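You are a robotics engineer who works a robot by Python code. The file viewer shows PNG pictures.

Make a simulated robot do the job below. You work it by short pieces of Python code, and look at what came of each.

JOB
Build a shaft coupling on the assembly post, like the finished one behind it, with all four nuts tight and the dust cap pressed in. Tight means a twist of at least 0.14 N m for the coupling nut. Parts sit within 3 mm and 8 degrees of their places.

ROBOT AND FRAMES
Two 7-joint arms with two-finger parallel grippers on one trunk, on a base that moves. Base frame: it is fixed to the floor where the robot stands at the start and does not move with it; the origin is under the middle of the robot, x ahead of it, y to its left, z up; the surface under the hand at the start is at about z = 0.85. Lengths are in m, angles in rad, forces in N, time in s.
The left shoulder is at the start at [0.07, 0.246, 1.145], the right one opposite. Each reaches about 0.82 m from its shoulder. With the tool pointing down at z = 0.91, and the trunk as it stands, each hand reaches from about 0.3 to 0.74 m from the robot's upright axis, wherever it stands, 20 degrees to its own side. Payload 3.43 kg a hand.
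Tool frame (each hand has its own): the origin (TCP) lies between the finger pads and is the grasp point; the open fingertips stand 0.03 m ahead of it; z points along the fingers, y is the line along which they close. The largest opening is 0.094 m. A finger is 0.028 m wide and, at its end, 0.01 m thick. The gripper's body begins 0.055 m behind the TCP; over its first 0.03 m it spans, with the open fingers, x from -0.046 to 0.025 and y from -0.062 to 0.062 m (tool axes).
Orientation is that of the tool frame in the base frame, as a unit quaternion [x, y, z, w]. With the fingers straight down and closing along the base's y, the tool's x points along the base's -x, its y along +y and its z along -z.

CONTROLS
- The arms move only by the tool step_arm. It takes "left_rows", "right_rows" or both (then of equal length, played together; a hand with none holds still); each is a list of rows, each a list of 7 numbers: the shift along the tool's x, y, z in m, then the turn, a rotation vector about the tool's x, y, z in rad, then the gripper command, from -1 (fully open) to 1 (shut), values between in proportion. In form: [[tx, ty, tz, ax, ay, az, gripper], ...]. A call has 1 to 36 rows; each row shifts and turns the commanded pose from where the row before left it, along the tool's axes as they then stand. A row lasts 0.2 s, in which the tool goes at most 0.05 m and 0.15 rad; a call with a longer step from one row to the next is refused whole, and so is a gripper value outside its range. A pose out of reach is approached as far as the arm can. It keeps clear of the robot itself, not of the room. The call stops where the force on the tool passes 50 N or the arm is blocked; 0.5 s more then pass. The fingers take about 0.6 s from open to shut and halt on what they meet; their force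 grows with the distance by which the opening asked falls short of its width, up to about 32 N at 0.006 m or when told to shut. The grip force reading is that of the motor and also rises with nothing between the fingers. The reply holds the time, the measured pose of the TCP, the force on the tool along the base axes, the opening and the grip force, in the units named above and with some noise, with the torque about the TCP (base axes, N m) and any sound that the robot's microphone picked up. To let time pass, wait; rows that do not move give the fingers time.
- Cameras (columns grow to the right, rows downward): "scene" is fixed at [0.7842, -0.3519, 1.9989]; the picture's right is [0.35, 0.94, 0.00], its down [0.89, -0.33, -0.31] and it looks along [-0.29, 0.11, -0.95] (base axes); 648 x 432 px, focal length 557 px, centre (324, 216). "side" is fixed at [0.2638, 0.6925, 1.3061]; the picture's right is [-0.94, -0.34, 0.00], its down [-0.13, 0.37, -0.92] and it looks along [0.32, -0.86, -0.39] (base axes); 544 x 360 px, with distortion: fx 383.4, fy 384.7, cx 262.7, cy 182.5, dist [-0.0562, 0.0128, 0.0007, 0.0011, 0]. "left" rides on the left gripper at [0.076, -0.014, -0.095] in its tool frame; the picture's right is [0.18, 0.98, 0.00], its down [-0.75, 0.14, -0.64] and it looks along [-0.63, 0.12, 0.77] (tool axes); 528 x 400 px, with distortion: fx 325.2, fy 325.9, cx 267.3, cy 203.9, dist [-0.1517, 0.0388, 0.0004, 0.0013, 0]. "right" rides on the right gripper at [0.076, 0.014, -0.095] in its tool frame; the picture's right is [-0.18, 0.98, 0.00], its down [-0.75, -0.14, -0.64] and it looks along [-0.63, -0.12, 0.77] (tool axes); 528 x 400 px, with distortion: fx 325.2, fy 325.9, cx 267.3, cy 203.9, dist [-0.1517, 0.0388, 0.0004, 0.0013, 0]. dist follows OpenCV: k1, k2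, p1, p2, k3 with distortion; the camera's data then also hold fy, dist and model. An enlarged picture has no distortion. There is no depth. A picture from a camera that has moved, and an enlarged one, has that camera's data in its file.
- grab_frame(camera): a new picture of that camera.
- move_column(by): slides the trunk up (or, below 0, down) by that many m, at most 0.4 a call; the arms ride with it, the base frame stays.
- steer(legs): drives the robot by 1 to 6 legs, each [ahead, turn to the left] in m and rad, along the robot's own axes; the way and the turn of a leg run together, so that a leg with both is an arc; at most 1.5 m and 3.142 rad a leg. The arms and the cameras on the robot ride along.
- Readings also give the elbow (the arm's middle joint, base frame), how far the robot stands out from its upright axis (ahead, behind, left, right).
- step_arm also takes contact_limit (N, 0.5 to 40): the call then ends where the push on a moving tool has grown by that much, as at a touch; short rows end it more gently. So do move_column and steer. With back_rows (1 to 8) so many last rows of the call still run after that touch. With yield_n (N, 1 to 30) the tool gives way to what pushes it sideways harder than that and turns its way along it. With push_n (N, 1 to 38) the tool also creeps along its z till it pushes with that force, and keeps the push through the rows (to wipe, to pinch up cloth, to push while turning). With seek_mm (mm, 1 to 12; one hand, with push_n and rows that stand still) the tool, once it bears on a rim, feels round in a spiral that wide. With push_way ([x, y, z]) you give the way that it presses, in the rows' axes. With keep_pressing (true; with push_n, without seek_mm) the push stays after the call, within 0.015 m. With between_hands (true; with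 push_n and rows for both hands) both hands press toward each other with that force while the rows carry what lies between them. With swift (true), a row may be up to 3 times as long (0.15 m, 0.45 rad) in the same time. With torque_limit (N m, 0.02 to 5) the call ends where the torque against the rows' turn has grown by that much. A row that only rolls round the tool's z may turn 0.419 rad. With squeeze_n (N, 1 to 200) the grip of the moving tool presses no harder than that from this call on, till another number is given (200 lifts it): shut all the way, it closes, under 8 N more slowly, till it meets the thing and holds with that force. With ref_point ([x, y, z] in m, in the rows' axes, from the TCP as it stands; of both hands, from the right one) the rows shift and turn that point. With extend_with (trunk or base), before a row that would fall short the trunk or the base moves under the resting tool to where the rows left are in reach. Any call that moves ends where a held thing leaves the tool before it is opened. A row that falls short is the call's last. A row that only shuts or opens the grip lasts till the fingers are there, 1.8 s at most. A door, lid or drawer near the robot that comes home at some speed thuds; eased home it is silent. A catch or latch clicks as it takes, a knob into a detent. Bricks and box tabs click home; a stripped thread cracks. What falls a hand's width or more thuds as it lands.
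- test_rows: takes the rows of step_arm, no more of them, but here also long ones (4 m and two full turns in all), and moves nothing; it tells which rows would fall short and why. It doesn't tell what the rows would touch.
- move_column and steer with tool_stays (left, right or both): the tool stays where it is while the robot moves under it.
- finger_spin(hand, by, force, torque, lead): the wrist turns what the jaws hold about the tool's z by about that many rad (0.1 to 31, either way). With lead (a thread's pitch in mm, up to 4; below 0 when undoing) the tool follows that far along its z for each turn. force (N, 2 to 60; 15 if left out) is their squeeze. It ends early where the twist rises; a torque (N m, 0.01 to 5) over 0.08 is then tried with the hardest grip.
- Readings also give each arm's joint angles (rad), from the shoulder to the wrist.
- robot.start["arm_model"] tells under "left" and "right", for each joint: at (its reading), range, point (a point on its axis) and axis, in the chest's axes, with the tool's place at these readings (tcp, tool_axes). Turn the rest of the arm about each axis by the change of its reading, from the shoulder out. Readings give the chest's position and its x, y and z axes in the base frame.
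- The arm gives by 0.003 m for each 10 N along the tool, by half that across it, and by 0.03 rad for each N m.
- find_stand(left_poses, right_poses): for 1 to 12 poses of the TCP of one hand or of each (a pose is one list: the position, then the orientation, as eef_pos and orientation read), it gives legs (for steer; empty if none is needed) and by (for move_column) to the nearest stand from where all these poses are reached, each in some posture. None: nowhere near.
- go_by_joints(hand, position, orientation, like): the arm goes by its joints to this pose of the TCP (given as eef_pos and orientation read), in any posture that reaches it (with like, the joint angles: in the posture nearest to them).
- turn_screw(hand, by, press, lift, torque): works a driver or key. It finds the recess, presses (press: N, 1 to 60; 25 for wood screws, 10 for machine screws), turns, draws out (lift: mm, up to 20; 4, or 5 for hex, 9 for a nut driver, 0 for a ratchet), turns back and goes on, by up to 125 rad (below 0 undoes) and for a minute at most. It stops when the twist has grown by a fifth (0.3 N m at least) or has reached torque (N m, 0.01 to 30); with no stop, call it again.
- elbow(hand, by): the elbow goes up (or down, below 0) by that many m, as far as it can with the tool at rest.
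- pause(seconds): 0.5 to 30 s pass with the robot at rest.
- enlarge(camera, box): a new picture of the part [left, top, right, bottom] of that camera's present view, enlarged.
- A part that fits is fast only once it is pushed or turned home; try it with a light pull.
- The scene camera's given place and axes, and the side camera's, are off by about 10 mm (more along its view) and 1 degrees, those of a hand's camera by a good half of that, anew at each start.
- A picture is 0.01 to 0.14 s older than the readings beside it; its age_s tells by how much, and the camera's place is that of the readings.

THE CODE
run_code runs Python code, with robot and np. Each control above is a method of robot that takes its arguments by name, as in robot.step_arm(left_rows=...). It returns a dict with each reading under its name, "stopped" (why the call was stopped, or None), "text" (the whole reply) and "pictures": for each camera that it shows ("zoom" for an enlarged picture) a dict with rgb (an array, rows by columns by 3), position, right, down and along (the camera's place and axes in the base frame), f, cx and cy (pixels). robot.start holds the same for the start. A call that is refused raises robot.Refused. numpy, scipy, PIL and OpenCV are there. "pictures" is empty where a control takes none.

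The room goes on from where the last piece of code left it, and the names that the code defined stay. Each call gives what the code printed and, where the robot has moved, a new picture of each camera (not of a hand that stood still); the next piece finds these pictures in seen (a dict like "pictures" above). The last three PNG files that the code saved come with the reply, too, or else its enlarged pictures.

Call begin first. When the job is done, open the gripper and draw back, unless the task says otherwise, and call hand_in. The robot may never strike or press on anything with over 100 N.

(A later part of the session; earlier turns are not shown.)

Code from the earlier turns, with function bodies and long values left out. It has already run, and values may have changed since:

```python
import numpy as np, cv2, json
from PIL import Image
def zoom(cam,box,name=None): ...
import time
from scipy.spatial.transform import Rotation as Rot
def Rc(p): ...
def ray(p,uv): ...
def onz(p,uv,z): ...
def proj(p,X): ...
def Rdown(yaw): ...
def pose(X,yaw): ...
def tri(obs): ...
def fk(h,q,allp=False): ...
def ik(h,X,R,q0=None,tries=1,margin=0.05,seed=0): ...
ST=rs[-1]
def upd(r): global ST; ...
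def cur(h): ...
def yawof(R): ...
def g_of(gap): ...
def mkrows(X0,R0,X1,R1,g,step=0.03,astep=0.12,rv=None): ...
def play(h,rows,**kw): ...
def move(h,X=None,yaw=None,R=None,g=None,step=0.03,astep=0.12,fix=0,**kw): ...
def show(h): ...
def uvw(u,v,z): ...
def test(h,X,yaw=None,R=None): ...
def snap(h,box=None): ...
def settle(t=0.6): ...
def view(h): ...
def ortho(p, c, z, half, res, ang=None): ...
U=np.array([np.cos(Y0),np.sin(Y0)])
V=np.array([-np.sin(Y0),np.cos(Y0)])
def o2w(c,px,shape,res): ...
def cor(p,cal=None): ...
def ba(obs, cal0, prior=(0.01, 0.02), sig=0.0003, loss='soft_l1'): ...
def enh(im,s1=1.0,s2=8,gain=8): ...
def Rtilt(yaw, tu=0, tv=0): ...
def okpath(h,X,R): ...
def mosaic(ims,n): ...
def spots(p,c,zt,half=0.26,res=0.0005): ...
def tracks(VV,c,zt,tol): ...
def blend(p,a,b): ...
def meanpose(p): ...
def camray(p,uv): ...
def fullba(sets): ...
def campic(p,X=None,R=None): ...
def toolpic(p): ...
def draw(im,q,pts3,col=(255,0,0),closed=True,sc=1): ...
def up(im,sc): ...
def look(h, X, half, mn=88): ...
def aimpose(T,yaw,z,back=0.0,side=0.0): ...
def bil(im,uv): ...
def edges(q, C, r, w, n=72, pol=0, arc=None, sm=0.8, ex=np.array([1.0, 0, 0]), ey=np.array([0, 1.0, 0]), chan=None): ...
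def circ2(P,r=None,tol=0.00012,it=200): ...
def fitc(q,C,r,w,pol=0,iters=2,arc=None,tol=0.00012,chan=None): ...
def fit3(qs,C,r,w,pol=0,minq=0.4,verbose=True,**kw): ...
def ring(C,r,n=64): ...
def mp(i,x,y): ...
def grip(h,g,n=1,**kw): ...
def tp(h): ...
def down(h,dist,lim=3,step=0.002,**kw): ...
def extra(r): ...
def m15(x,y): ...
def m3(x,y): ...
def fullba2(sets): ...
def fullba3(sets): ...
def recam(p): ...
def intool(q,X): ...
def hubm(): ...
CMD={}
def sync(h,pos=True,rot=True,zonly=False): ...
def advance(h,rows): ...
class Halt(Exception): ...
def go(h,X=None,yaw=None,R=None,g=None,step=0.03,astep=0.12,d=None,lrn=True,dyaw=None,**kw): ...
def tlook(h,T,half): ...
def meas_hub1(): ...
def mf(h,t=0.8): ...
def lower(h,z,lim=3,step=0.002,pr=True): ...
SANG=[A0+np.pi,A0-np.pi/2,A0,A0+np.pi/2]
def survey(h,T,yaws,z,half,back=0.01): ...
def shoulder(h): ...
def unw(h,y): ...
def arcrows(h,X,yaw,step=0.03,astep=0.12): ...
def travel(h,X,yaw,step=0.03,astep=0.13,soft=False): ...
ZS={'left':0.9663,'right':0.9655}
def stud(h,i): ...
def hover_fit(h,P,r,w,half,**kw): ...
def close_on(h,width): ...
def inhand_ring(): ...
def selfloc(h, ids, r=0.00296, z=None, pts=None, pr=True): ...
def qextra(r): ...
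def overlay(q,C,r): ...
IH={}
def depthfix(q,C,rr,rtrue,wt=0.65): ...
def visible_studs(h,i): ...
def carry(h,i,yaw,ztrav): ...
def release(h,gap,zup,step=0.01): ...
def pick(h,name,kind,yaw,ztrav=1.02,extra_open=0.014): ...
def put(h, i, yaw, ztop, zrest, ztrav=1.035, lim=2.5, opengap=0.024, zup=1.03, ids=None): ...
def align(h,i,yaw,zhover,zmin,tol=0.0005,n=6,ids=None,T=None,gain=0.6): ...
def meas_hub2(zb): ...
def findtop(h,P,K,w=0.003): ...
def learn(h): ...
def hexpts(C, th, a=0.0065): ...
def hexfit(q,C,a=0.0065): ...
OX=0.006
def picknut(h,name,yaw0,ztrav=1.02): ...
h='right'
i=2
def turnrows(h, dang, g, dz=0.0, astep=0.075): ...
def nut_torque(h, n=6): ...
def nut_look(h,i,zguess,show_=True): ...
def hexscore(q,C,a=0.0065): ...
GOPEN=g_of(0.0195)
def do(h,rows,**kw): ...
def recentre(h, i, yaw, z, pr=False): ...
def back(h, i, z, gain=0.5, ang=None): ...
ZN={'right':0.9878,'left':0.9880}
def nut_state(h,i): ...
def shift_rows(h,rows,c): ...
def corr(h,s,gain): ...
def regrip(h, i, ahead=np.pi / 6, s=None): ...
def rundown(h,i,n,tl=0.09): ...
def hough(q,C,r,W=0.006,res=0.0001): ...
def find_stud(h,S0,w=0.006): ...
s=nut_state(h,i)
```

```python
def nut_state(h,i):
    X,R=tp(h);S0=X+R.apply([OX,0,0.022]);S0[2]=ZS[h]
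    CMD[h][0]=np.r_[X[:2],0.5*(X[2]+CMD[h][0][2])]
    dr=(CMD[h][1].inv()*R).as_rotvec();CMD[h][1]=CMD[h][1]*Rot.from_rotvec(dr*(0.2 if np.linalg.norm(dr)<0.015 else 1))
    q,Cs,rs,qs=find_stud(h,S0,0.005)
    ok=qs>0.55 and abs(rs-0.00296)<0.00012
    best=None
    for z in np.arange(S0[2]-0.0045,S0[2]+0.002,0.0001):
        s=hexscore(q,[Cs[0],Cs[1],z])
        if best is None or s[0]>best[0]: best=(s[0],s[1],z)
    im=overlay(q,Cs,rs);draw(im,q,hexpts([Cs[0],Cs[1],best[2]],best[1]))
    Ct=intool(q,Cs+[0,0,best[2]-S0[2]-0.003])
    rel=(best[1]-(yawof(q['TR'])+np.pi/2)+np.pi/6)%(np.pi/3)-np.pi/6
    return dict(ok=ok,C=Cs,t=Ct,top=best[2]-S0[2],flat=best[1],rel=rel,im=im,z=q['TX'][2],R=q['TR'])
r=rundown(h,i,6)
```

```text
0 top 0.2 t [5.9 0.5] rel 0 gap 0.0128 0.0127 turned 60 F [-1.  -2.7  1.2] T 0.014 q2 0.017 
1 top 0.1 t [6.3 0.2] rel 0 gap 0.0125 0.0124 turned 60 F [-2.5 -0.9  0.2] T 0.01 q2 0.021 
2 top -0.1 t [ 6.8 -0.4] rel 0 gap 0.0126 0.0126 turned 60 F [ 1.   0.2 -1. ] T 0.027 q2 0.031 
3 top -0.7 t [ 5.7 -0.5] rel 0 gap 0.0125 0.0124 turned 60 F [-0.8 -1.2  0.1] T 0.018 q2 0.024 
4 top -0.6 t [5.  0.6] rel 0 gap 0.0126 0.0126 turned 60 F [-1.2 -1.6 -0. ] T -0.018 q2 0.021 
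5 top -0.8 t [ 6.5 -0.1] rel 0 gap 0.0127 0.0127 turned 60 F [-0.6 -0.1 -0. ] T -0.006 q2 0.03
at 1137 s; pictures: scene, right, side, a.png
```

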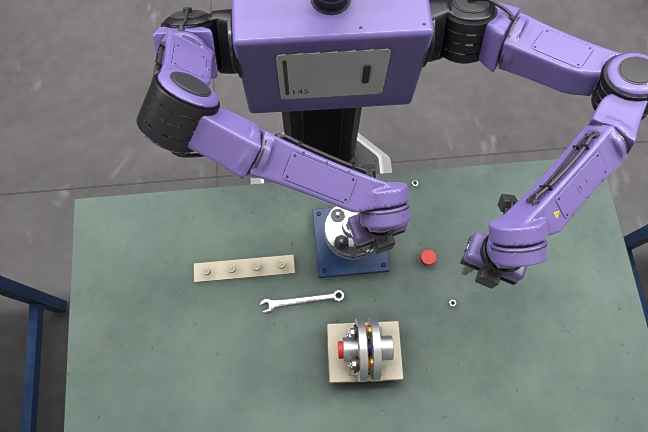

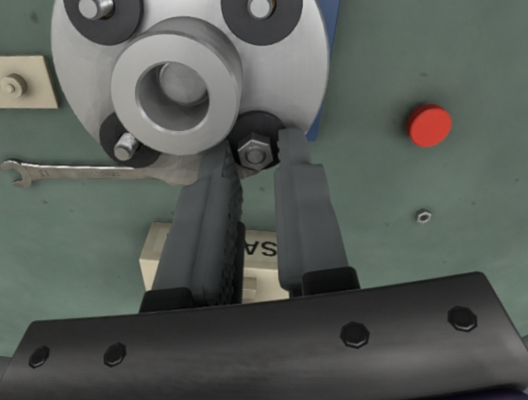

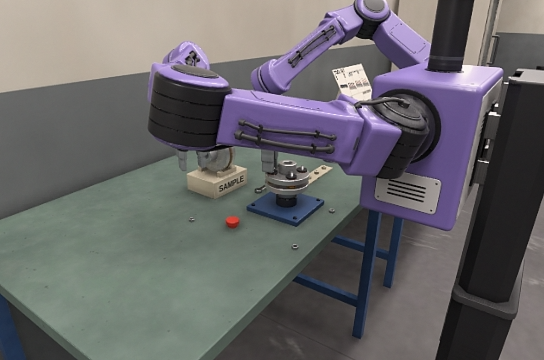

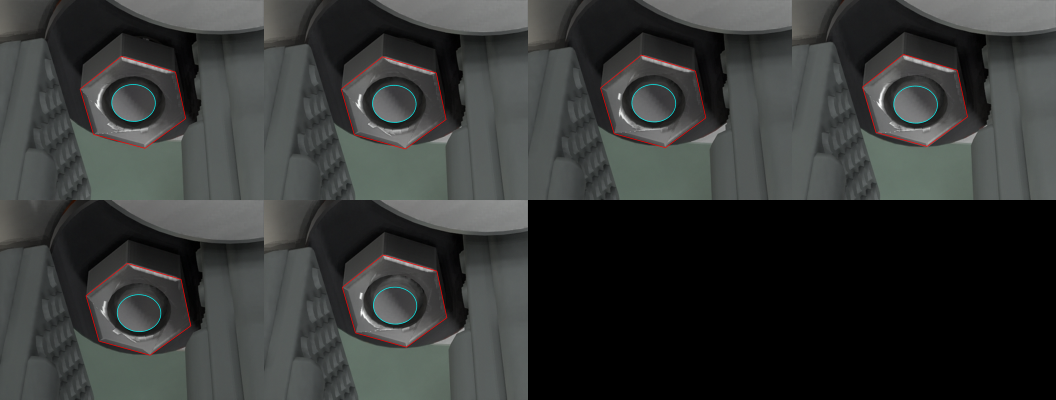

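```python
t0=time.time();r=rundown(h,i,14);print(time.time()-t0);print(r['text'][-400:]);zoom('side',[255,150,320,200],'b.png');
```

```text
0 top -1.0 t [6.1 0.5] rel 0 gap 0.0127 0.0126 turned 60 F [-1.7 -0.2 -2.6] T -0.016 q2 0.033 
1 top -1.2 t [ 5.6 -0. ] rel 0 gap 0.0128 0.0127 turned 60 F [-1.1 -0.5 -0.2] T -0.008 q2 0.026 
2 top -1.4 t [ 6.1 -0.6] rel 0 gap 0.0125 0.0124 turned 60 F [1.  0.9 0.5] T -0.014 q2 0.033 
3 top -1.9 t [ 4.9 -0. ] rel 0 gap 0.0129 0.0128 turned 60 F [-0.4 -1.5  0.4] T 0.012 q2 0.031 
4 top -1.8 t [ 5.7 -0.3] rel 0 gap 0.0126 0.0125 turned 60 F [-1.5 -0.5 -2.4] T -0.018 q2 0.033 
5 top -2.4 t [ 5.5 -0. ] rel 0 gap 0.0128 0.0128 turned 60 F [-1.  -0.6 -0.1] T -0.018 q2 0.033 
6 top -2.3 t [6.3 0.3] rel 0 gap 0.0127 0.0126 turned 60 F [0.8 0.7 0.4] T 0.015 q2 0.031 
7 top -2.4 t [5.9 0.5] rel 0 gap 0.0128 0.0128 turned 60 F [-1.3 -3.2  0.4] T 0.006 q2 0.03 
8 top -2.6 t [ 6.6 -0.3] rel 0 gap 0.0126 0.0125 turned 60 F [0.7 0.1 0.4] T -0.029 q2 0.033 
Traceback (most recent call last):
  File "code73", line 1, in <module>
    t0=time.time();r=rundown(h,i,14);print(time.time()-t0);print(r['text'][-400:]);zoom('side',[255,150,320,200],'b.png');
                     ~~~~~~~^^^^^^^^
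  File "code70", line 31, in rundown
    s=regrip(h,i);ims.append(s['im'])
  File "code70", line 22, in regrip
    if not s['ok']: Image.fromarray(s['im']).save('a.png');raise Halt('stud not seen')
                                                           ^^^^^^^^^^^^^^^^^^^^^^^^^^^
Halt: stud not seen
at 1238 s; pictures: scene, right, side, a.png
```

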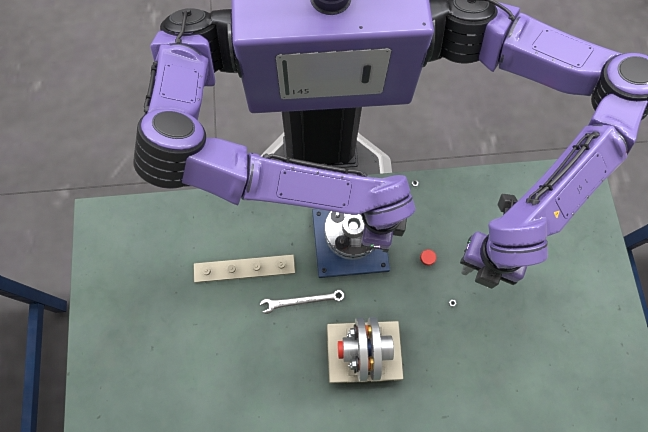

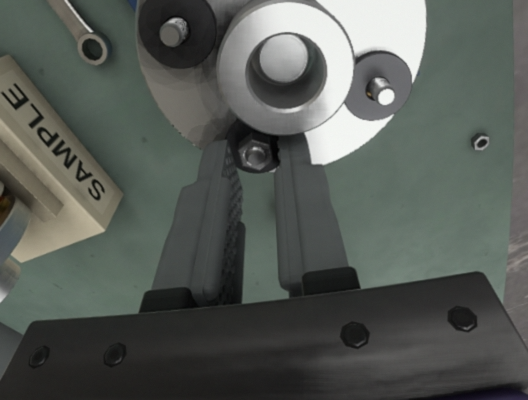

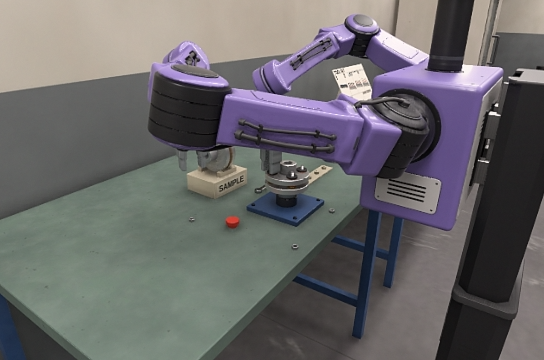

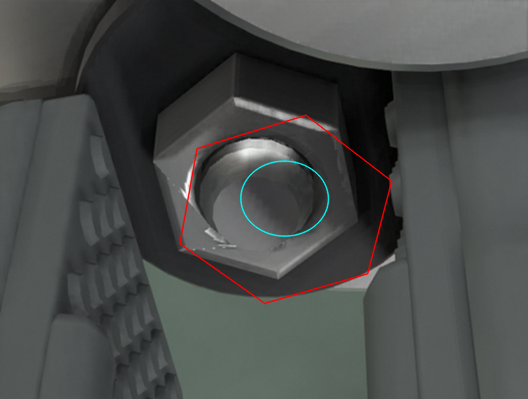

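```python
def hexlocate(q,C,W=0.004,res=0.0001,a=0.00645):
    im=ortho(q,C,C[2],W+0.009,res).astype(np.float32);im=cv2.GaussianBlur(np.sqrt(np.clip(im,0,None)),(0,0),1.3).mean(2)
    gx=cv2.Sobel(im,cv2.CV_32F,1,0);gy=cv2.Sobel(im,cv2.CV_32F,0,1);m=np.hypot(gx,gy)
    w=np.minimum(m,1.0)/(m*m+1e-6);c2=(gx*gx-gy*gy)*w;s2=2*gx*gy*w
    n=80;yy,xx=np.mgrid[-n:n+1,-n:n+1];best=None
    for th in np.radians(np.arange(0,60,2.0)):
        kc=np.zeros(xx.shape,np.float32);ks=kc.copy()
        for t in th+np.arange(6)*np.pi/3:
            nw=np.array([np.cos(t),np.sin(t)]);nx,ny=nw@V,nw@U
            k=np.exp(-((xx*nx+yy*ny-a/res)/1.5)**2)*(np.abs(-xx*ny+yy*nx)<34)
            kc+=k*(nx*nx-ny*ny);ks+=k*2*nx*ny
        sc=cv2.filter2D(c2,-1,kc)+cv2.filter2D(s2,-1,ks);sc[:90]=sc[-90:]=0;sc[:,:90]=sc[:,-90:]=0
        y,x=np.unravel_index(sc.argmax(),sc.shape)
        if best is None or sc[y,x]>best[0]: best=(sc[y,x]/1080,np.r_[o2w(C,(x,y),sc.shape,res),C[2]],th,sc[y,x]);best=(sc[y,x],)+best[1:3]
    return best[1],best[2],best[0]/1080
TOP={}
def nut_state(h,i):
    X,R=tp(h);S0=X+R.apply([OX,0,0.022]);S0[2]=ZS[h]
    CMD[h][0]=np.r_[X[:2],0.5*(X[2]+CMD[h][0][2])]
    dr=(CMD[h][1].inv()*R).as_rotvec();CMD[h][1]=CMD[h][1]*Rot.from_rotvec(dr*(0.2 if np.linalg.norm(dr)<0.015 else 1))
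    q,Cs,rs,qs=find_stud(h,S0,0.005)
    ok=qs>0.7 and abs(rs-0.00296)<0.0001
    Ch,th,hs=hexlocate(q,S0+[0,0,TOP[i]])
    if ok and np.linalg.norm((Ch-Cs)[:2])<0.0012:
        best=None
        for z in np.arange(S0[2]-0.0045,S0[2]+0.002,0.0001):
            s=hexscore(q,[Cs[0],Cs[1],z])
            if best is None or s[0]>best[0]: best=(s[0],s[1],z)
        top=best[2]-S0[2];th=best[1];TOP[i]=0.5*(TOP[i]+top);src='stud'
    else:
        Cs=np.r_[Ch[:2],S0[2]];top=TOP[i];ok=hs>0.25;src='hex'
    im=overlay(q,Cs,0.00296);draw(im,q,hexpts([Cs[0],Cs[1],S0[2]+top],th))
    Ct=intool(q,Cs+[0,0,top-0.003])
    rel=(th-(yawof(q['TR'])+np.pi/2)+np.pi/6)%(np.pi/3)-np.pi/6
    return dict(ok=ok,C=Cs,t=Ct,top=top,flat=th,rel=rel,im=im,z=q['TX'][2],R=q['TR'],src=src,hs=hs)
TOP[2]=-0.0028
s=nut_state(h,i);print({k:v for k,v in s.items() if k not in('im','R')});Image.fromarray(s['im']).save('c.png')
def rundown(h,i,n,tl=0.09):
    ims=[]
    for k in range(n):
        s=regrip(h,i);ims.append(s['im'])
        grip(h,1.0,squeeze_n=12);gap=ST[h+'_finger_gap']
        room=(yawof(CMD[h][1])-(SANG[i]-np.pi/6-0.03)+np.pi)%(2*np.pi)-np.pi
        y0=yawof(cur(h)[1])
        r=do(h,turnrows(h,min(np.pi/3,room),1.0,dz=-0.0002),torque_limit=tl)
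        F,T=nut_torque(h,2);turned=(y0-yawof(cur(h)[1])+np.pi)%(2*np.pi)-np.pi;TOP[i]-=0.00125*turned/(2*np.pi)
        print(k,s['src'],round(s['hs'],2),'top',round(s['top']*1000,1),'t',(s['t'][:2]*1000).round(1),'rel',round(np.degrees(s['rel'])),'gap',gap,ST[h+'_finger_gap'],'turned',round(np.degrees(turned)),'F',F.round(1),'T',round(T,3),'q2',ST[h+'_joint angles'][1],(r['stopped'] or '')[:110])
        if r['stopped']: sync(h);break
        if T>0.06 or ST[h+'_finger_gap']>gap+0.0005: break
        grip(h,GOPEN);settle(0.5)
    Image.fromarray(mosaic([cv2.resize(m,None,fx=0.5,fy=0.5) for m in ims[-12:]],4)).save('a.png')
    return r
if s['ok']: r=rundown(h,i,6);print(qextra(r))
zoom('side',[255,150,320,200],'b.png');
```

```text
{'ok': np.True_, 'C': array([ 0.5374, -0.1688,  0.9657]), 't': array([ 0.0066, -0.0001,  0.0273]), 'top': -0.0028, 'flat': np.float64(0.5235987755982988), 'rel': np.float64(-0.004892214240722059), 'z': np.float64(0.987228862624034), 'src': 'hex', 'hs': np.float32(0.97801346)}
0 hex 0.98 top -2.8 t [ 6.5 -0.1] rel 0 gap 0.0124 0.0123 turned 60 F [-0.3 -1.2  0.2] T -0.018 q2 0.031 
1 hex 0.98 top -3.0 t [6.7 0.6] rel 0 gap 0.0126 0.0126 turned 60 F [0.8 0.9 0.6] T -0.024 q2 0.038 
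2 hex 0.98 top -3.2 t [6.4 0.5] rel 0 gap 0.0126 0.0125 turned 60 F [0.9 1.2 0.2] T 0.003 q2 0.033 
3 hex 0.98 top -3.4 t [ 5.6 -0.1] rel 0 gap 0.0127 0.0127 turned 60 F [-1.5 -1.7 -3.1] T 0.065 q2 0.035 
[]
at 1276 s; pictures: scene, right, side, c.png, a.png, b.png
```

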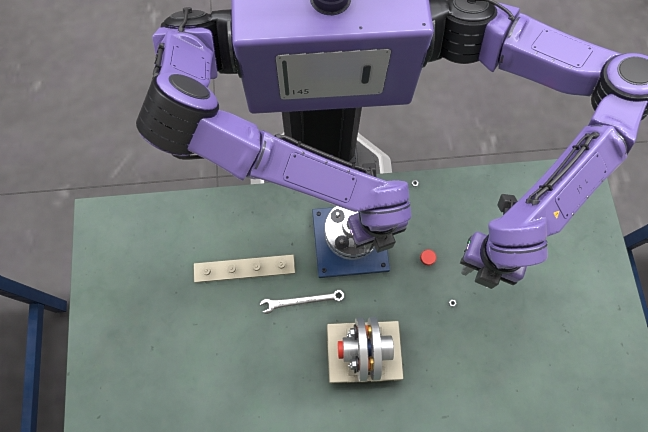

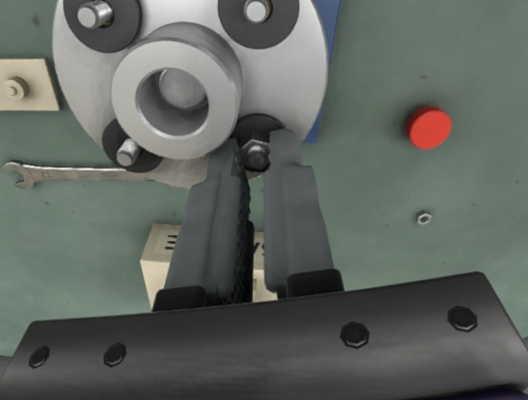

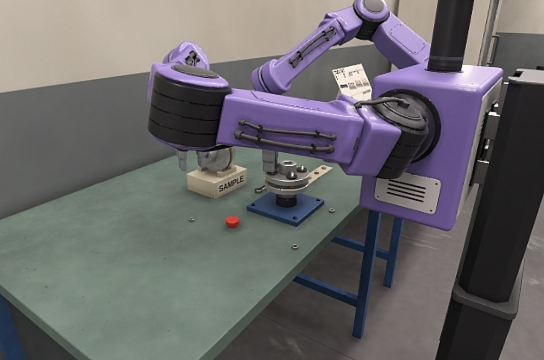

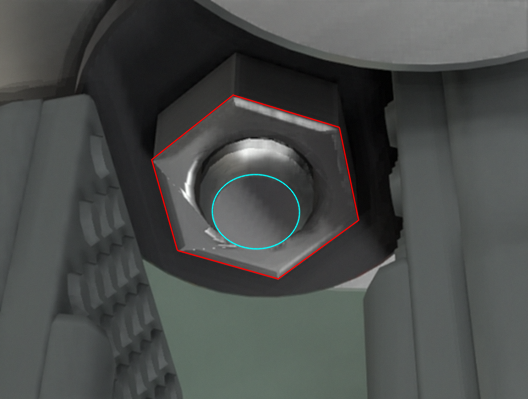

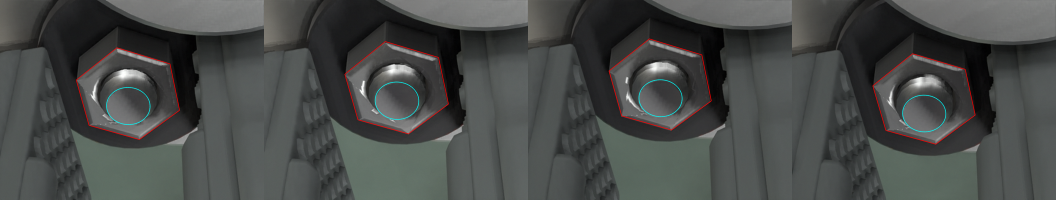

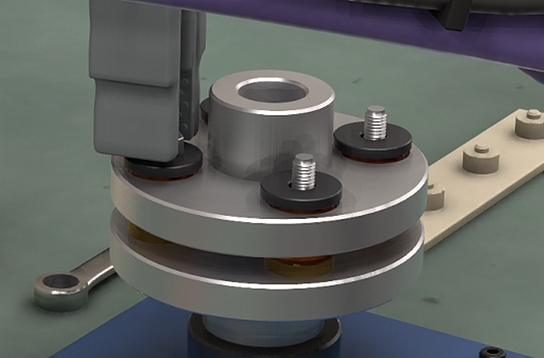

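```python
print('holding',nut_torque(h,10))
grip(h,GOPEN);settle(0.5);print('open',nut_torque(h,10))
s=regrip(h,i);print(s['t'],s['rel'],s['src'],s['top'])
grip(h,1.0,squeeze_n=12);grip(h,1.0,n=3,squeeze_n=30);print('gripped',nut_torque(h,6),ST[h+'_finger_gap'],ST[h+'_grip_force'])
y0=yawof(cur(h)[1])
for k in range(12):
    r=do(h,turnrows(h,np.radians(4),1.0,astep=0.02),torque_limit=0.2)
    F,T=nut_torque(h,6)
    print(round(np.degrees(y0-yawof(cur(h)[1])),1),F.round(1),round(T,3),ST[h+'_finger_gap'],ST[h+'_grip_force'],qextra(r))
    if r['stopped']: sync(h);break
    if T>0.15: break
Image.fromarray(tlook(h,[OX,0,0.025],0.012)['rgb']).save('a.png')
```

```text
holding (array([-1.177, -1.298, -2.002]), np.float64(0.03371748155575917))
open (array([-0.025, -0.08 ,  0.042]), np.float64(0.006552217590293688))
[ 0.0063 -0.0002  0.029 ] -0.003923764996408896 stud -0.0037000000000000366
gripped (array([ 2.0683, -0.9983,  0.6917]), np.float64(0.02386652346827838)) 0.0119 30.7
4.1 [ 0.4 -0.9  0.5] 0.012 0.0119 30.1 []
8.3 [-0.4 -0.2  0.5] 0.008 0.0119 30.5 []
12.4 [-0.  -0.7  0.4] 0.011 0.0119 30.6 []
16.4 [ 2.2 -1.1  0.7] 0.022 0.0119 30.1 []
20.3 [ 2.4 -1.5  3.3] 0.026 0.0119 30.0 []
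24.2 [ 2.2 -1.   0.7] 0.053 0.0119 30.8 []
28.4 [ 2.3 -1.2  0.9] 0.033 0.0119 30.2 []
32.3 [ 2.8 -1.8  1. ] 0.045 0.0119 30.2 []
36.5 [-0.2 -0.6  0.4] 0.035 0.0119 30.2 []
40.4 [-1.2 -2.9  0.5] 0.034 0.0119 29.7 []
44.1 [-1.3 -2.6  0.3] 0.04 0.0119 30.6 []
48.2 [-1.  -2.4  0.4] 0.021 0.0119 30.1 []
at 1348 s; pictures: scene, right, side, a.png
```

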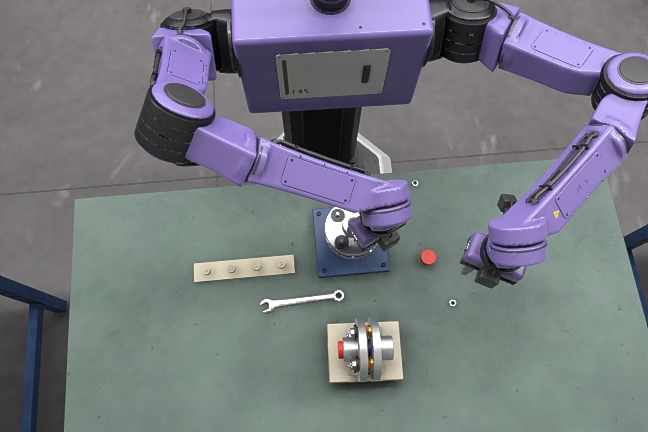

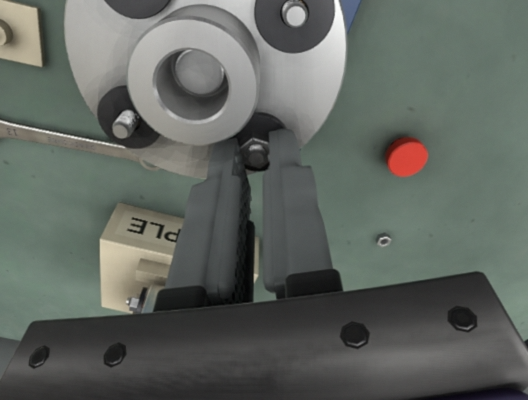

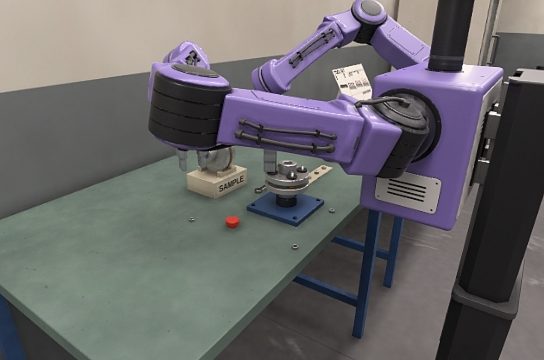

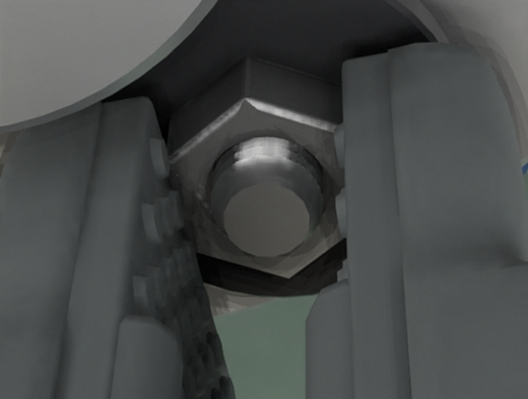

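```python
ZN={'right':0.9866,'left':0.9868}
def creep(h,i,deg,step=10,tl=0.2,stopT=0.15,n=5):
    y0=yawof(cur(h)[1]);done=0
    while done<deg-0.1:
        d=min(step,deg-done);done+=d
        r=do(h,turnrows(h,np.radians(d),1.0,astep=0.03),torque_limit=tl)
        T0=r[h+'_wrist_torque'][2];F,T=nut_torque(h,n)
        print('  ',round(np.degrees((y0-yawof(cur(h)[1])+np.pi)%(2*np.pi)-np.pi),1),F.round(1),'T first',T0,'T',round(T,3),ST[h+'_finger_gap'],ST[h+'_grip_force'],[x[:150] for x in qextra(r)])
        if r['stopped']: sync(h);return True,T
        if T>stopT: return True,T
    return False,T
st,T=creep(h,i,12,step=12)
for k in range(2):
    if st: break
    grip(h,GOPEN);settle(0.5);s=regrip(h,i);print(s['t'],np.degrees(s['rel']),s['src'],s['top'],ST[h+'_mean force'])
    grip(h,1.0,squeeze_n=12);grip(h,1.0,n=3,squeeze_n=30)
    st,T=creep(h,i,60)
Image.fromarray(tlook(h,[OX,0,0.025],0.012)['rgb']).save('a.png');zoom('side',[255,150,320,200],'b.png');
```

```text
11.8 [ 1.8 -1.9  0.1] T first 0.15 T 0.054 0.0119 29.9 []
[ 0.0068 -0.0001  0.0274] -0.2731936263437016 stud -0.0040999999999999925 [0.17, 0.03, -0.27]
   9.8 [-0.1 -3.3 -0.1] T first 0.14 T 0.036 0.0123 30.0 []
   19.9 [ 1.4 -3.7  0.7] T first 0.19 T 0.049 0.0121 30.4 []
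   30.0 [ 0.8 -3.   0.1] T first 0.16 T 0.075 0.0124 29.9 []
   40.0 [ 0.3 -5.  -0.1] T first 0.11 T 0.09 0.0124 30.7 []
   49.7 [ 1.3 -4.1  0.9] T first 0.25 T 0.087 0.0124 30.6 []
   60.1 [ 0.9 -3.4  0.1] T first 0.27 T 0.097 0.0125 31.2 []
[ 0.0056 -0.0004  0.0279] 0.03727186462392591 stud -0.0038000000000000256 [-0.2, 0.03, -0.21]
   2.2 [-0.7 -0.1  0.2] T first -0.01 T 0.007 0.0121 30.6 ['stopped in row 4 (right hand): the torque grew by the amount asked; the commanded pose is now the measured one']
at 1398 s; pictures: scene, right, side, a.png, b.png
```

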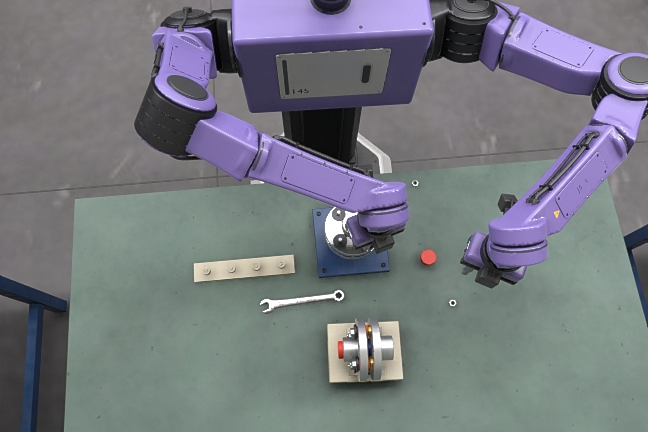

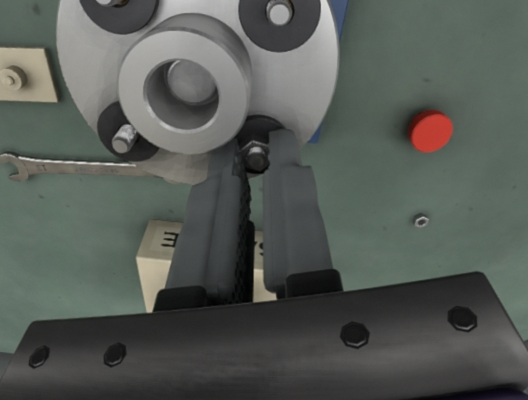

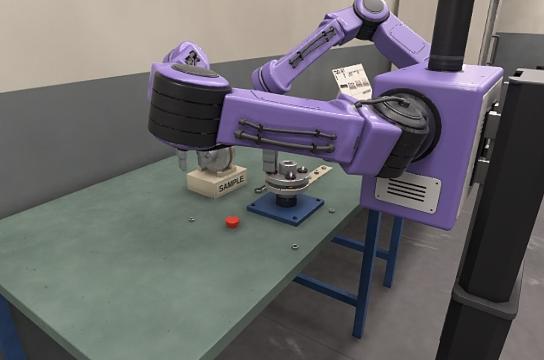

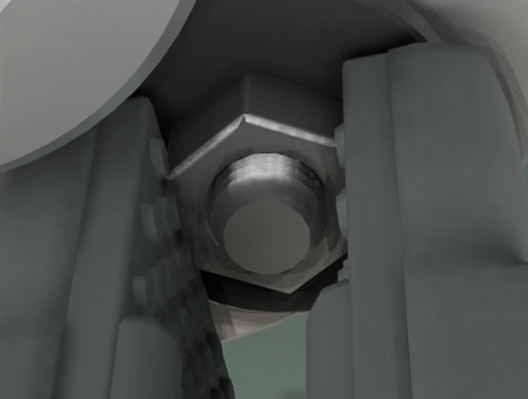

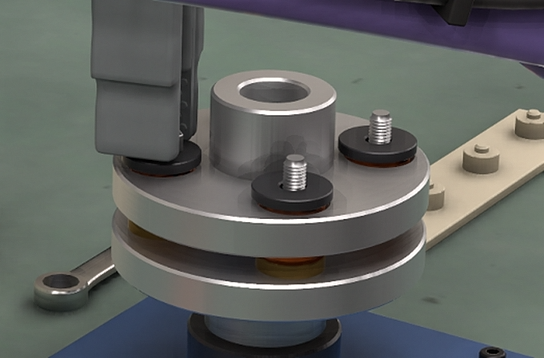

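```python
def tq(r,h,mean=False):
    F=np.array(r[h+'_mean force'] if mean and h+'_mean force' in r else r[h+'_force']);d=Rot.from_quat(r[h+'_orientation']).apply([IH[h][0],0,0])
    return r[h+'_wrist_torque'][2]-np.cross(d,F)[2]
grip(h,GOPEN);settle(0.5)
s=regrip(h,i,ahead=np.radians(40));print('yaw rel',np.degrees(yawof(cur(h)[1])-SANG[i]),s['t'],np.degrees(s['flat']),s['src'],s['top'],ST[h+'_mean force'])
```

```text
yaw rel 31.948658453379633 [ 0.0062 -0.0004  0.0275] 32.0 hex -0.004069131903277501 [-0.1, -0.03, 0.08]
at 1402 s; pictures: scene, right, side, 2384_zoom.png, 2388_zoom.png
```

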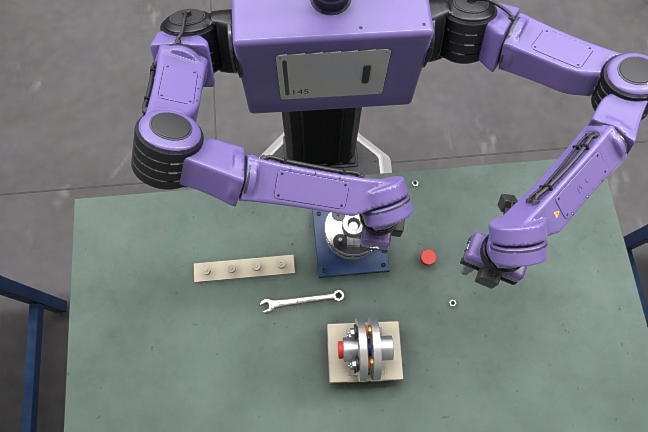

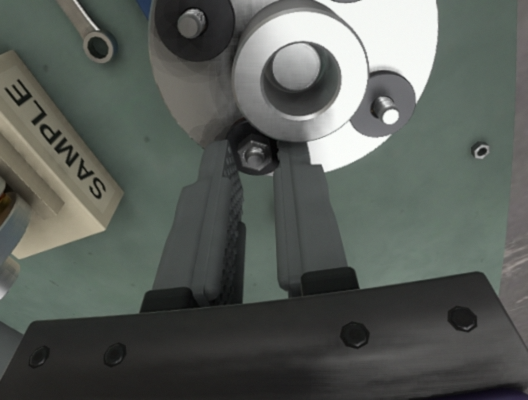

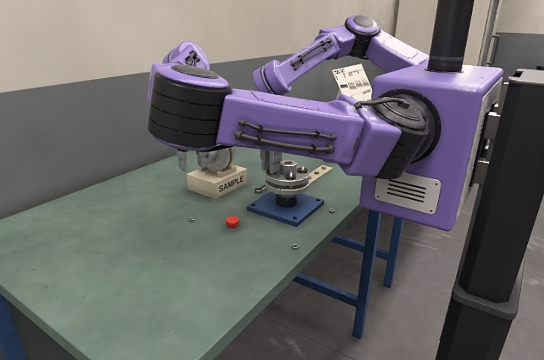

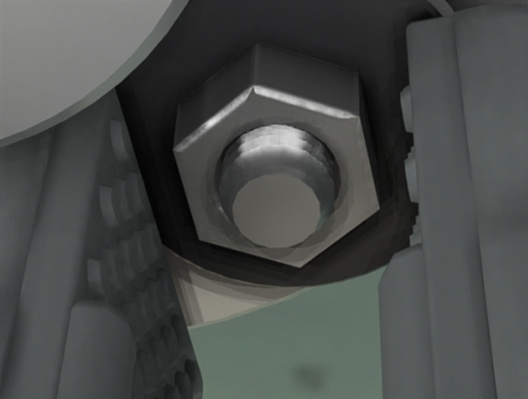

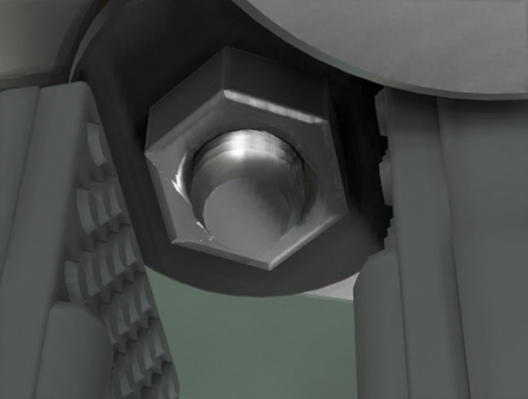

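```python
grip(h,1.0,squeeze_n=12);grip(h,1.0,n=3,squeeze_n=30);print(nut_torque(h,4),ST[h+'_finger_gap'])
y0=yawof(cur(h)[1])
for k in range(5):
    r=do(h,turnrows(h,np.radians(2),1.0,astep=0.05));t0=r['time_s']
    L=[(0,round(tq(r,h),2))]
    for j in range(6):
        r=upd(robot.step_arm(right_rows=[[0]*6+[1.0]]));L.append((round(r['time_s']-t0,1),round(tq(r,h),2)))
    F,T=nut_torque(h,6)
    print(round(np.degrees(y0-yawof(cur(h)[1])),1),[(a,float(b)) for a,b in L],'later',round(T,3),F.round(1),ST[h+'_finger_gap'],qextra(r))
```

```text
(array([ 2.1575, -0.925 ,  0.76  ]), np.float64(0.06054721289343336)) 0.0124
1.9 [(0, 0.23), (0.4, 0.11), (0.6, 0.06), (0.9, 0.08), (1.2, 0.09), (1.5, 0.09), (1.8, 0.03)] later 0.033 [ 2.6 -1.1  0.7] 0.0124 []
4.0 [(0, 0.18), (0.3, 0.1), (0.6, 0.04), (0.9, 0.08), (1.2, 0.1), (1.5, 0.12), (1.8, 0.01)] later 0.061 [ 0.8 -1.8  0.7] 0.0124 []
6.1 [(0, 0.19), (0.2, 0.12), (0.8, 0.12), (1.1, 0.05), (1.4, 0.1), (1.7, 0.12), (2.0, 0.11)] later 0.085 [ 1.3 -2.8  0.9] 0.0122 []
7.9 [(0, 0.13), (0.3, 0.1), (0.6, 0.13), (0.9, 0.07), (1.2, 0.09), (1.5, 0.11), (1.8, 0.1)] later 0.09 [ 1.3 -2.7  0.4] 0.0119 []
9.9 [(0, 0.19), (0.3, 0.12), (0.6, 0.14), (0.9, 0.05), (1.2, 0.05), (1.5, 0.11), (1.8, 0.09)] later 0.068 [ 0.4 -1.5  0.3] 0.0124 []
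at 1433 s; pictures: scene, right, side
```

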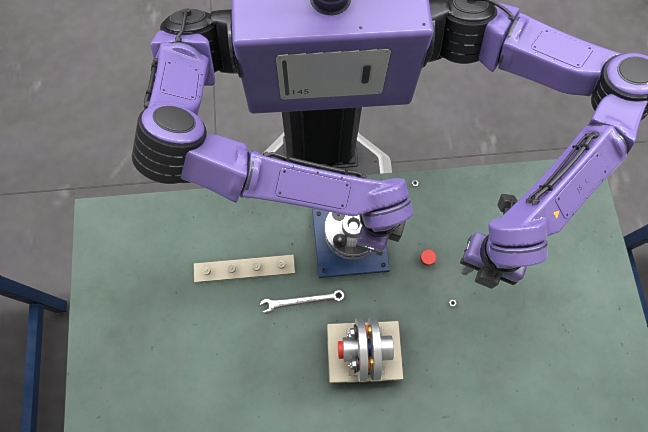

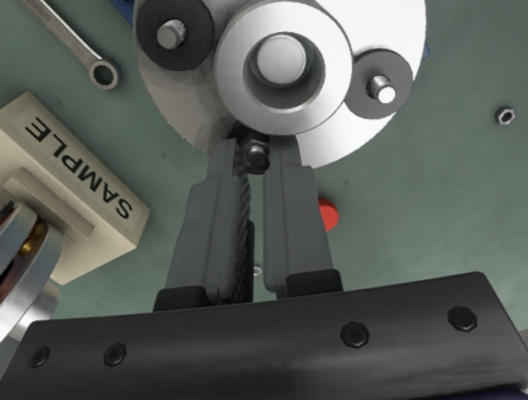

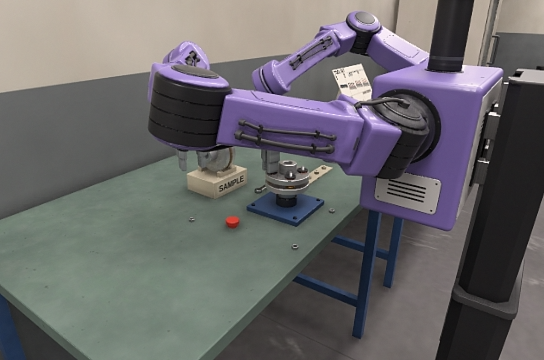

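```python
def nut_angle(h,i):
    X,R=tp(h);S0=X+R.apply([IH[h][0],0,0.022]);S0[2]=ZS[h]+TOP[i];q=look(h,S0,0.012)
    C,th,hs=hexlocate(q,S0,0.002)
    im=cv2.GaussianBlur(np.sqrt(q['rgb'].astype(np.float32)),(0,0),1.2).mean(2)[...,None].repeat(3,2)
    def sc(x):
        t=x[2]+np.arange(6)*np.pi/3;n=np.c_[np.cos(t),np.sin(t),0*t];tt=np.c_[-np.sin(t),np.cos(t),0*t];s=np.linspace(-0.0032,0.0032,21)
        P=np.array([x[0],x[1],C[2]])+np.array([0.00635,0.00655])[:,None,None,None]*n[None,:,None,:]+s[None,None,:,None]*tt[None,:,None,:]
        v=np.nan_to_num(bil(im,proj(q,P.reshape(-1,3)).reshape(2,6,21,2)))[...,0]
        return -np.abs((v[1]-v[0]).mean(1)).sum()
    from scipy.optimize import minimize
    r=minimize(lambda y:sc([C[0]+y[0]*1e-4,C[1]+y[1]*1e-4,th+y[2]*0.015]),[0,0,0],method='Nelder-Mead',options=dict(initial_simplex=np.r_[np.zeros((1,3)),np.eye(3)],xatol=0.05,fatol=1e-4))
    th2=th+r.x[2]*0.015;C2=C+[r.x[0]*1e-4,r.x[1]*1e-4,0]
    o=q['rgb'].copy();draw(o,q,hexpts(C2,th2))
    return np.degrees(th2)%60,np.degrees((th2-yawof(R)-np.pi/2+np.pi/6)%(np.pi/3)-np.pi/6),C2,o
ims=[];y0=yawof(cur(h)[1])
a=nut_angle(h,i);print('start',a[:3]);ims.append(a[3])
for k in range(5):
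    Ts=[]
    for j in range(5):
        r=do(h,turnrows(h,np.radians(0.55),1.0));T0=tq(r,h);r=settle(0.6);Ts.append((round(T0,2),round(tq(r,h,True),2)))
    a=nut_angle(h,i);ims.append(a[3])
    print('hand',round(np.degrees(y0-yawof(cur(h)[1])),1),'nut',round(a[0],1),'lag',round(a[1],1),[(float(x),float(y)) for x,y in Ts],np.array(r[h+'_mean force']),ST[h+'_finger_gap'],qextra(r))
Image.fromarray(mosaic(ims,3)).save('a.png')
```

```text
start (np.float64(24.371062227372224), np.float64(2.275262323256283), array([ 0.5394, -0.1737,  0.9616]))
hand 2.7 nut 21.8 lag 2.4 [(0.14, 0.12), (0.13, 0.06), (0.12, 0.1), (0.12, 0.11), (0.16, 0.09)] [ 1.22 -3.1   0.88] 0.0124 []
hand 5.6 nut 19.7 lag 3.1 [(0.19, 0.1), (0.12, 0.05), (0.07, 0.07), (0.23, 0.06), (0.07, 0.08)] [-1.58 -2.59 -2.05] 0.0123 []
hand 8.1 nut 17.2 lag 3.2 [(0.16, 0.12), (0.17, 0.13), (0.12, 0.1), (0.15, 0.08), (0.17, 0.1)] [-1.54 -3.4  -0.01] 0.0123 []
hand 10.9 nut 14.7 lag 3.5 [(0.14, 0.07), (0.15, 0.07), (0.13, 0.12), (0.21, 0.08), (0.18, 0.06)] [-2.28 -2.87  0.03] 0.0123 []
hand 13.6 nut 12.0 lag 3.5 [(0.2, 0.06), (0.16, 0.07), (0.2, 0.09), (0.19, 0.14), (0.15, 0.13)] [ 0.02 -3.24  0.52] 0.0123 []
at 1462 s; pictures: scene, right, side, a.png
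```

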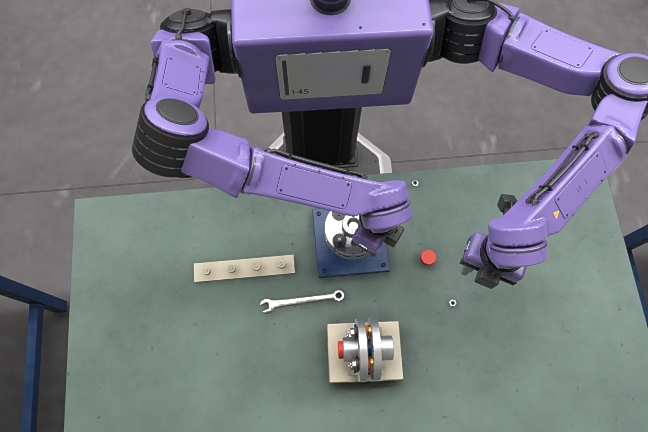

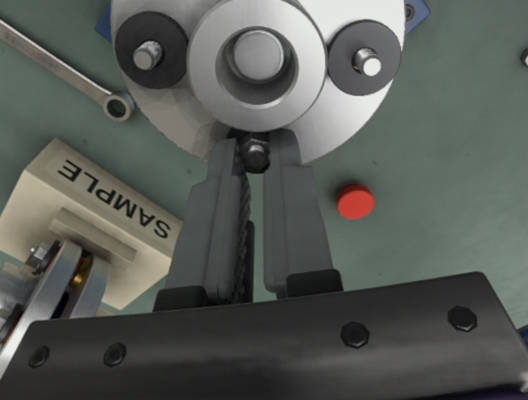

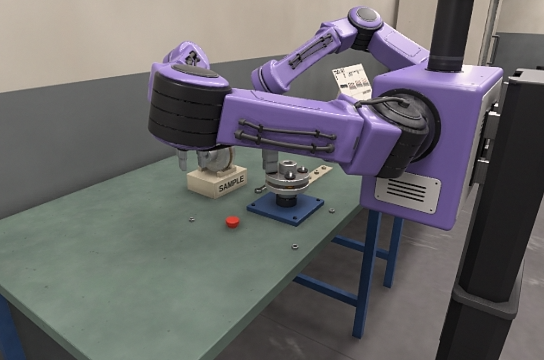

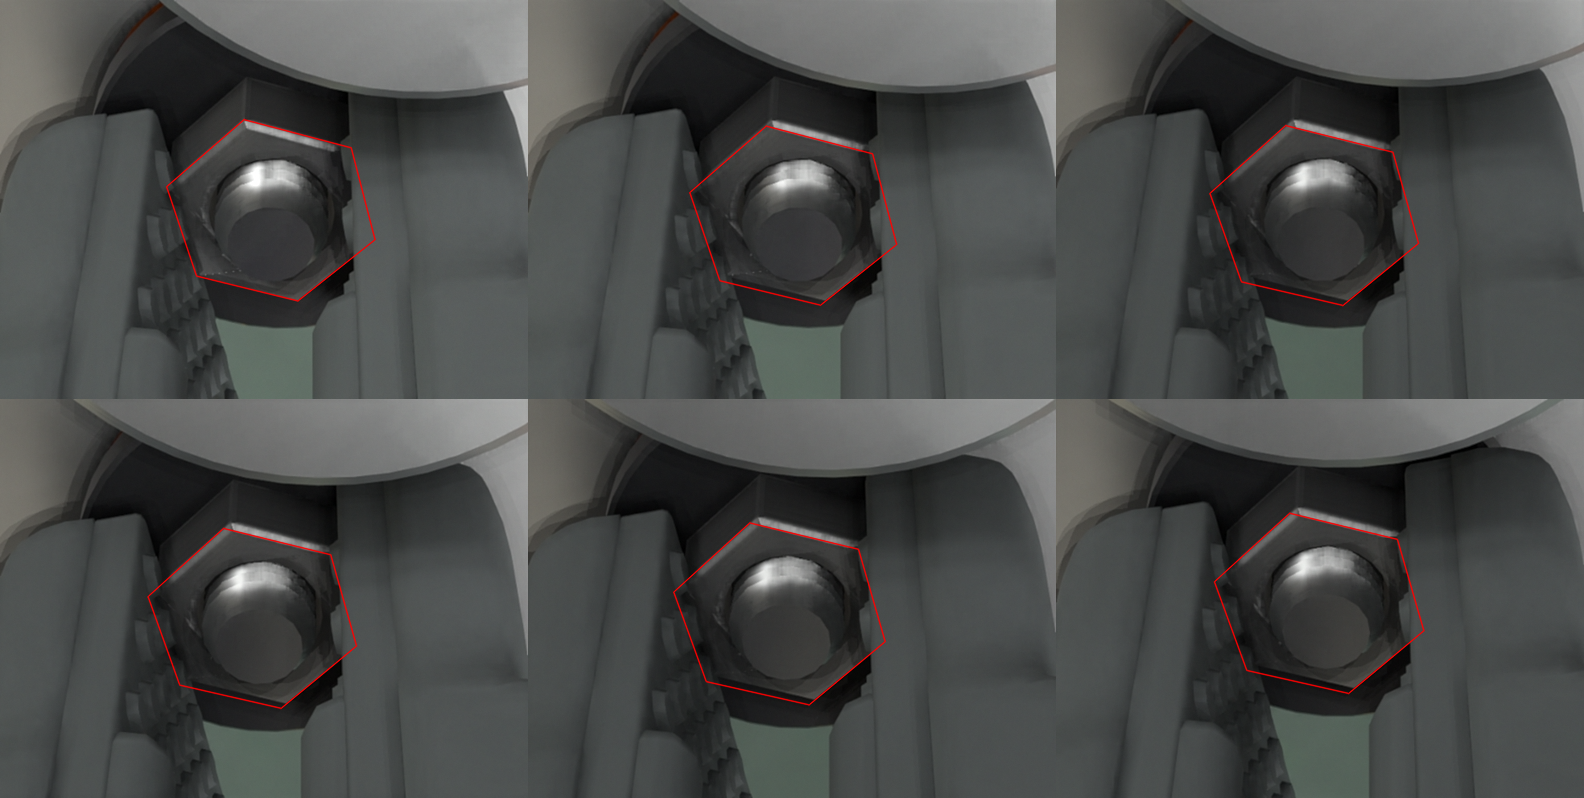

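```python
grip(h,GOPEN);settle(0.5)
s=nut_state(h,i);a=nut_angle(h,i);print('open',a[:3],s['t'],'yaw rel',np.degrees(yawof(cur(h)[1])-SANG[i]))
IH[h]=np.array([OX,0,0.03])
r=do(h,shift_rows(h,turnrows(h,np.radians(9-a[1]),GOPEN,astep=0.05),corr(h,s,0.8)));settle(0.5)
s=nut_state(h,i);a=nut_angle(h,i);print('set',a[:3],s['t']);ims=[a[3]];IH[h][0]=s['t'][0]
for sq in(5,12,20,200):
    r=grip(h,1.0,n=2,squeeze_n=sq);T0=tq(r,h)
    for rep in range(2 if sq>100 else 1):
        F,T=nut_torque(h,8);a=nut_angle(h,i);ims.append(a[3])
        print(sq,'first',round(T0,2),'T',round(T,3),F.round(1),'gap',ST[h+'_finger_gap'],ST[h+'_grip_force'],'nut',round(a[0],1),'lag',round(a[1],1),qextra(r))
Image.fromarray(mosaic(ims,3)).save('a.png')
```

```text
open (np.float64(11.512598109308962), np.float64(3.5612188714714565), array([ 0.5401, -0.1747,  0.9618])) [ 0.0074 -0.0011  0.0275] yaw rel 8.02036139493268
set (np.float64(11.742191645503498), np.float64(9.082645178428777), array([ 0.5407, -0.1741,  0.9618])) [ 0.0054 -0.0005  0.0288]
5 first 0.04 T 0.04 [ 2.3 -1.1  0.8] gap 0.0135 6.5 nut 12.1 lag 9.3 []
12 first 0.04 T 0.063 [-0.4 -0.5  0.2] gap 0.0133 12.6 nut 11.5 lag 8.7 []
20 first 0.07 T 0.065 [-0.4 -0.3  0.4] gap 0.013 18.0 nut 11.8 lag 8.8 []
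200 first 0.16 T 0.094 [ 0.3 -0.9  0.4] gap 0.0129 32.0 nut 11.3 lag 8.4 []
200 first 0.16 T 0.098 [ 2.2 -1.5  0.6] gap 0.0123 31.9 nut 9.4 lag 6.5 []
at 1488 s; pictures: scene, right, side, a.png
```

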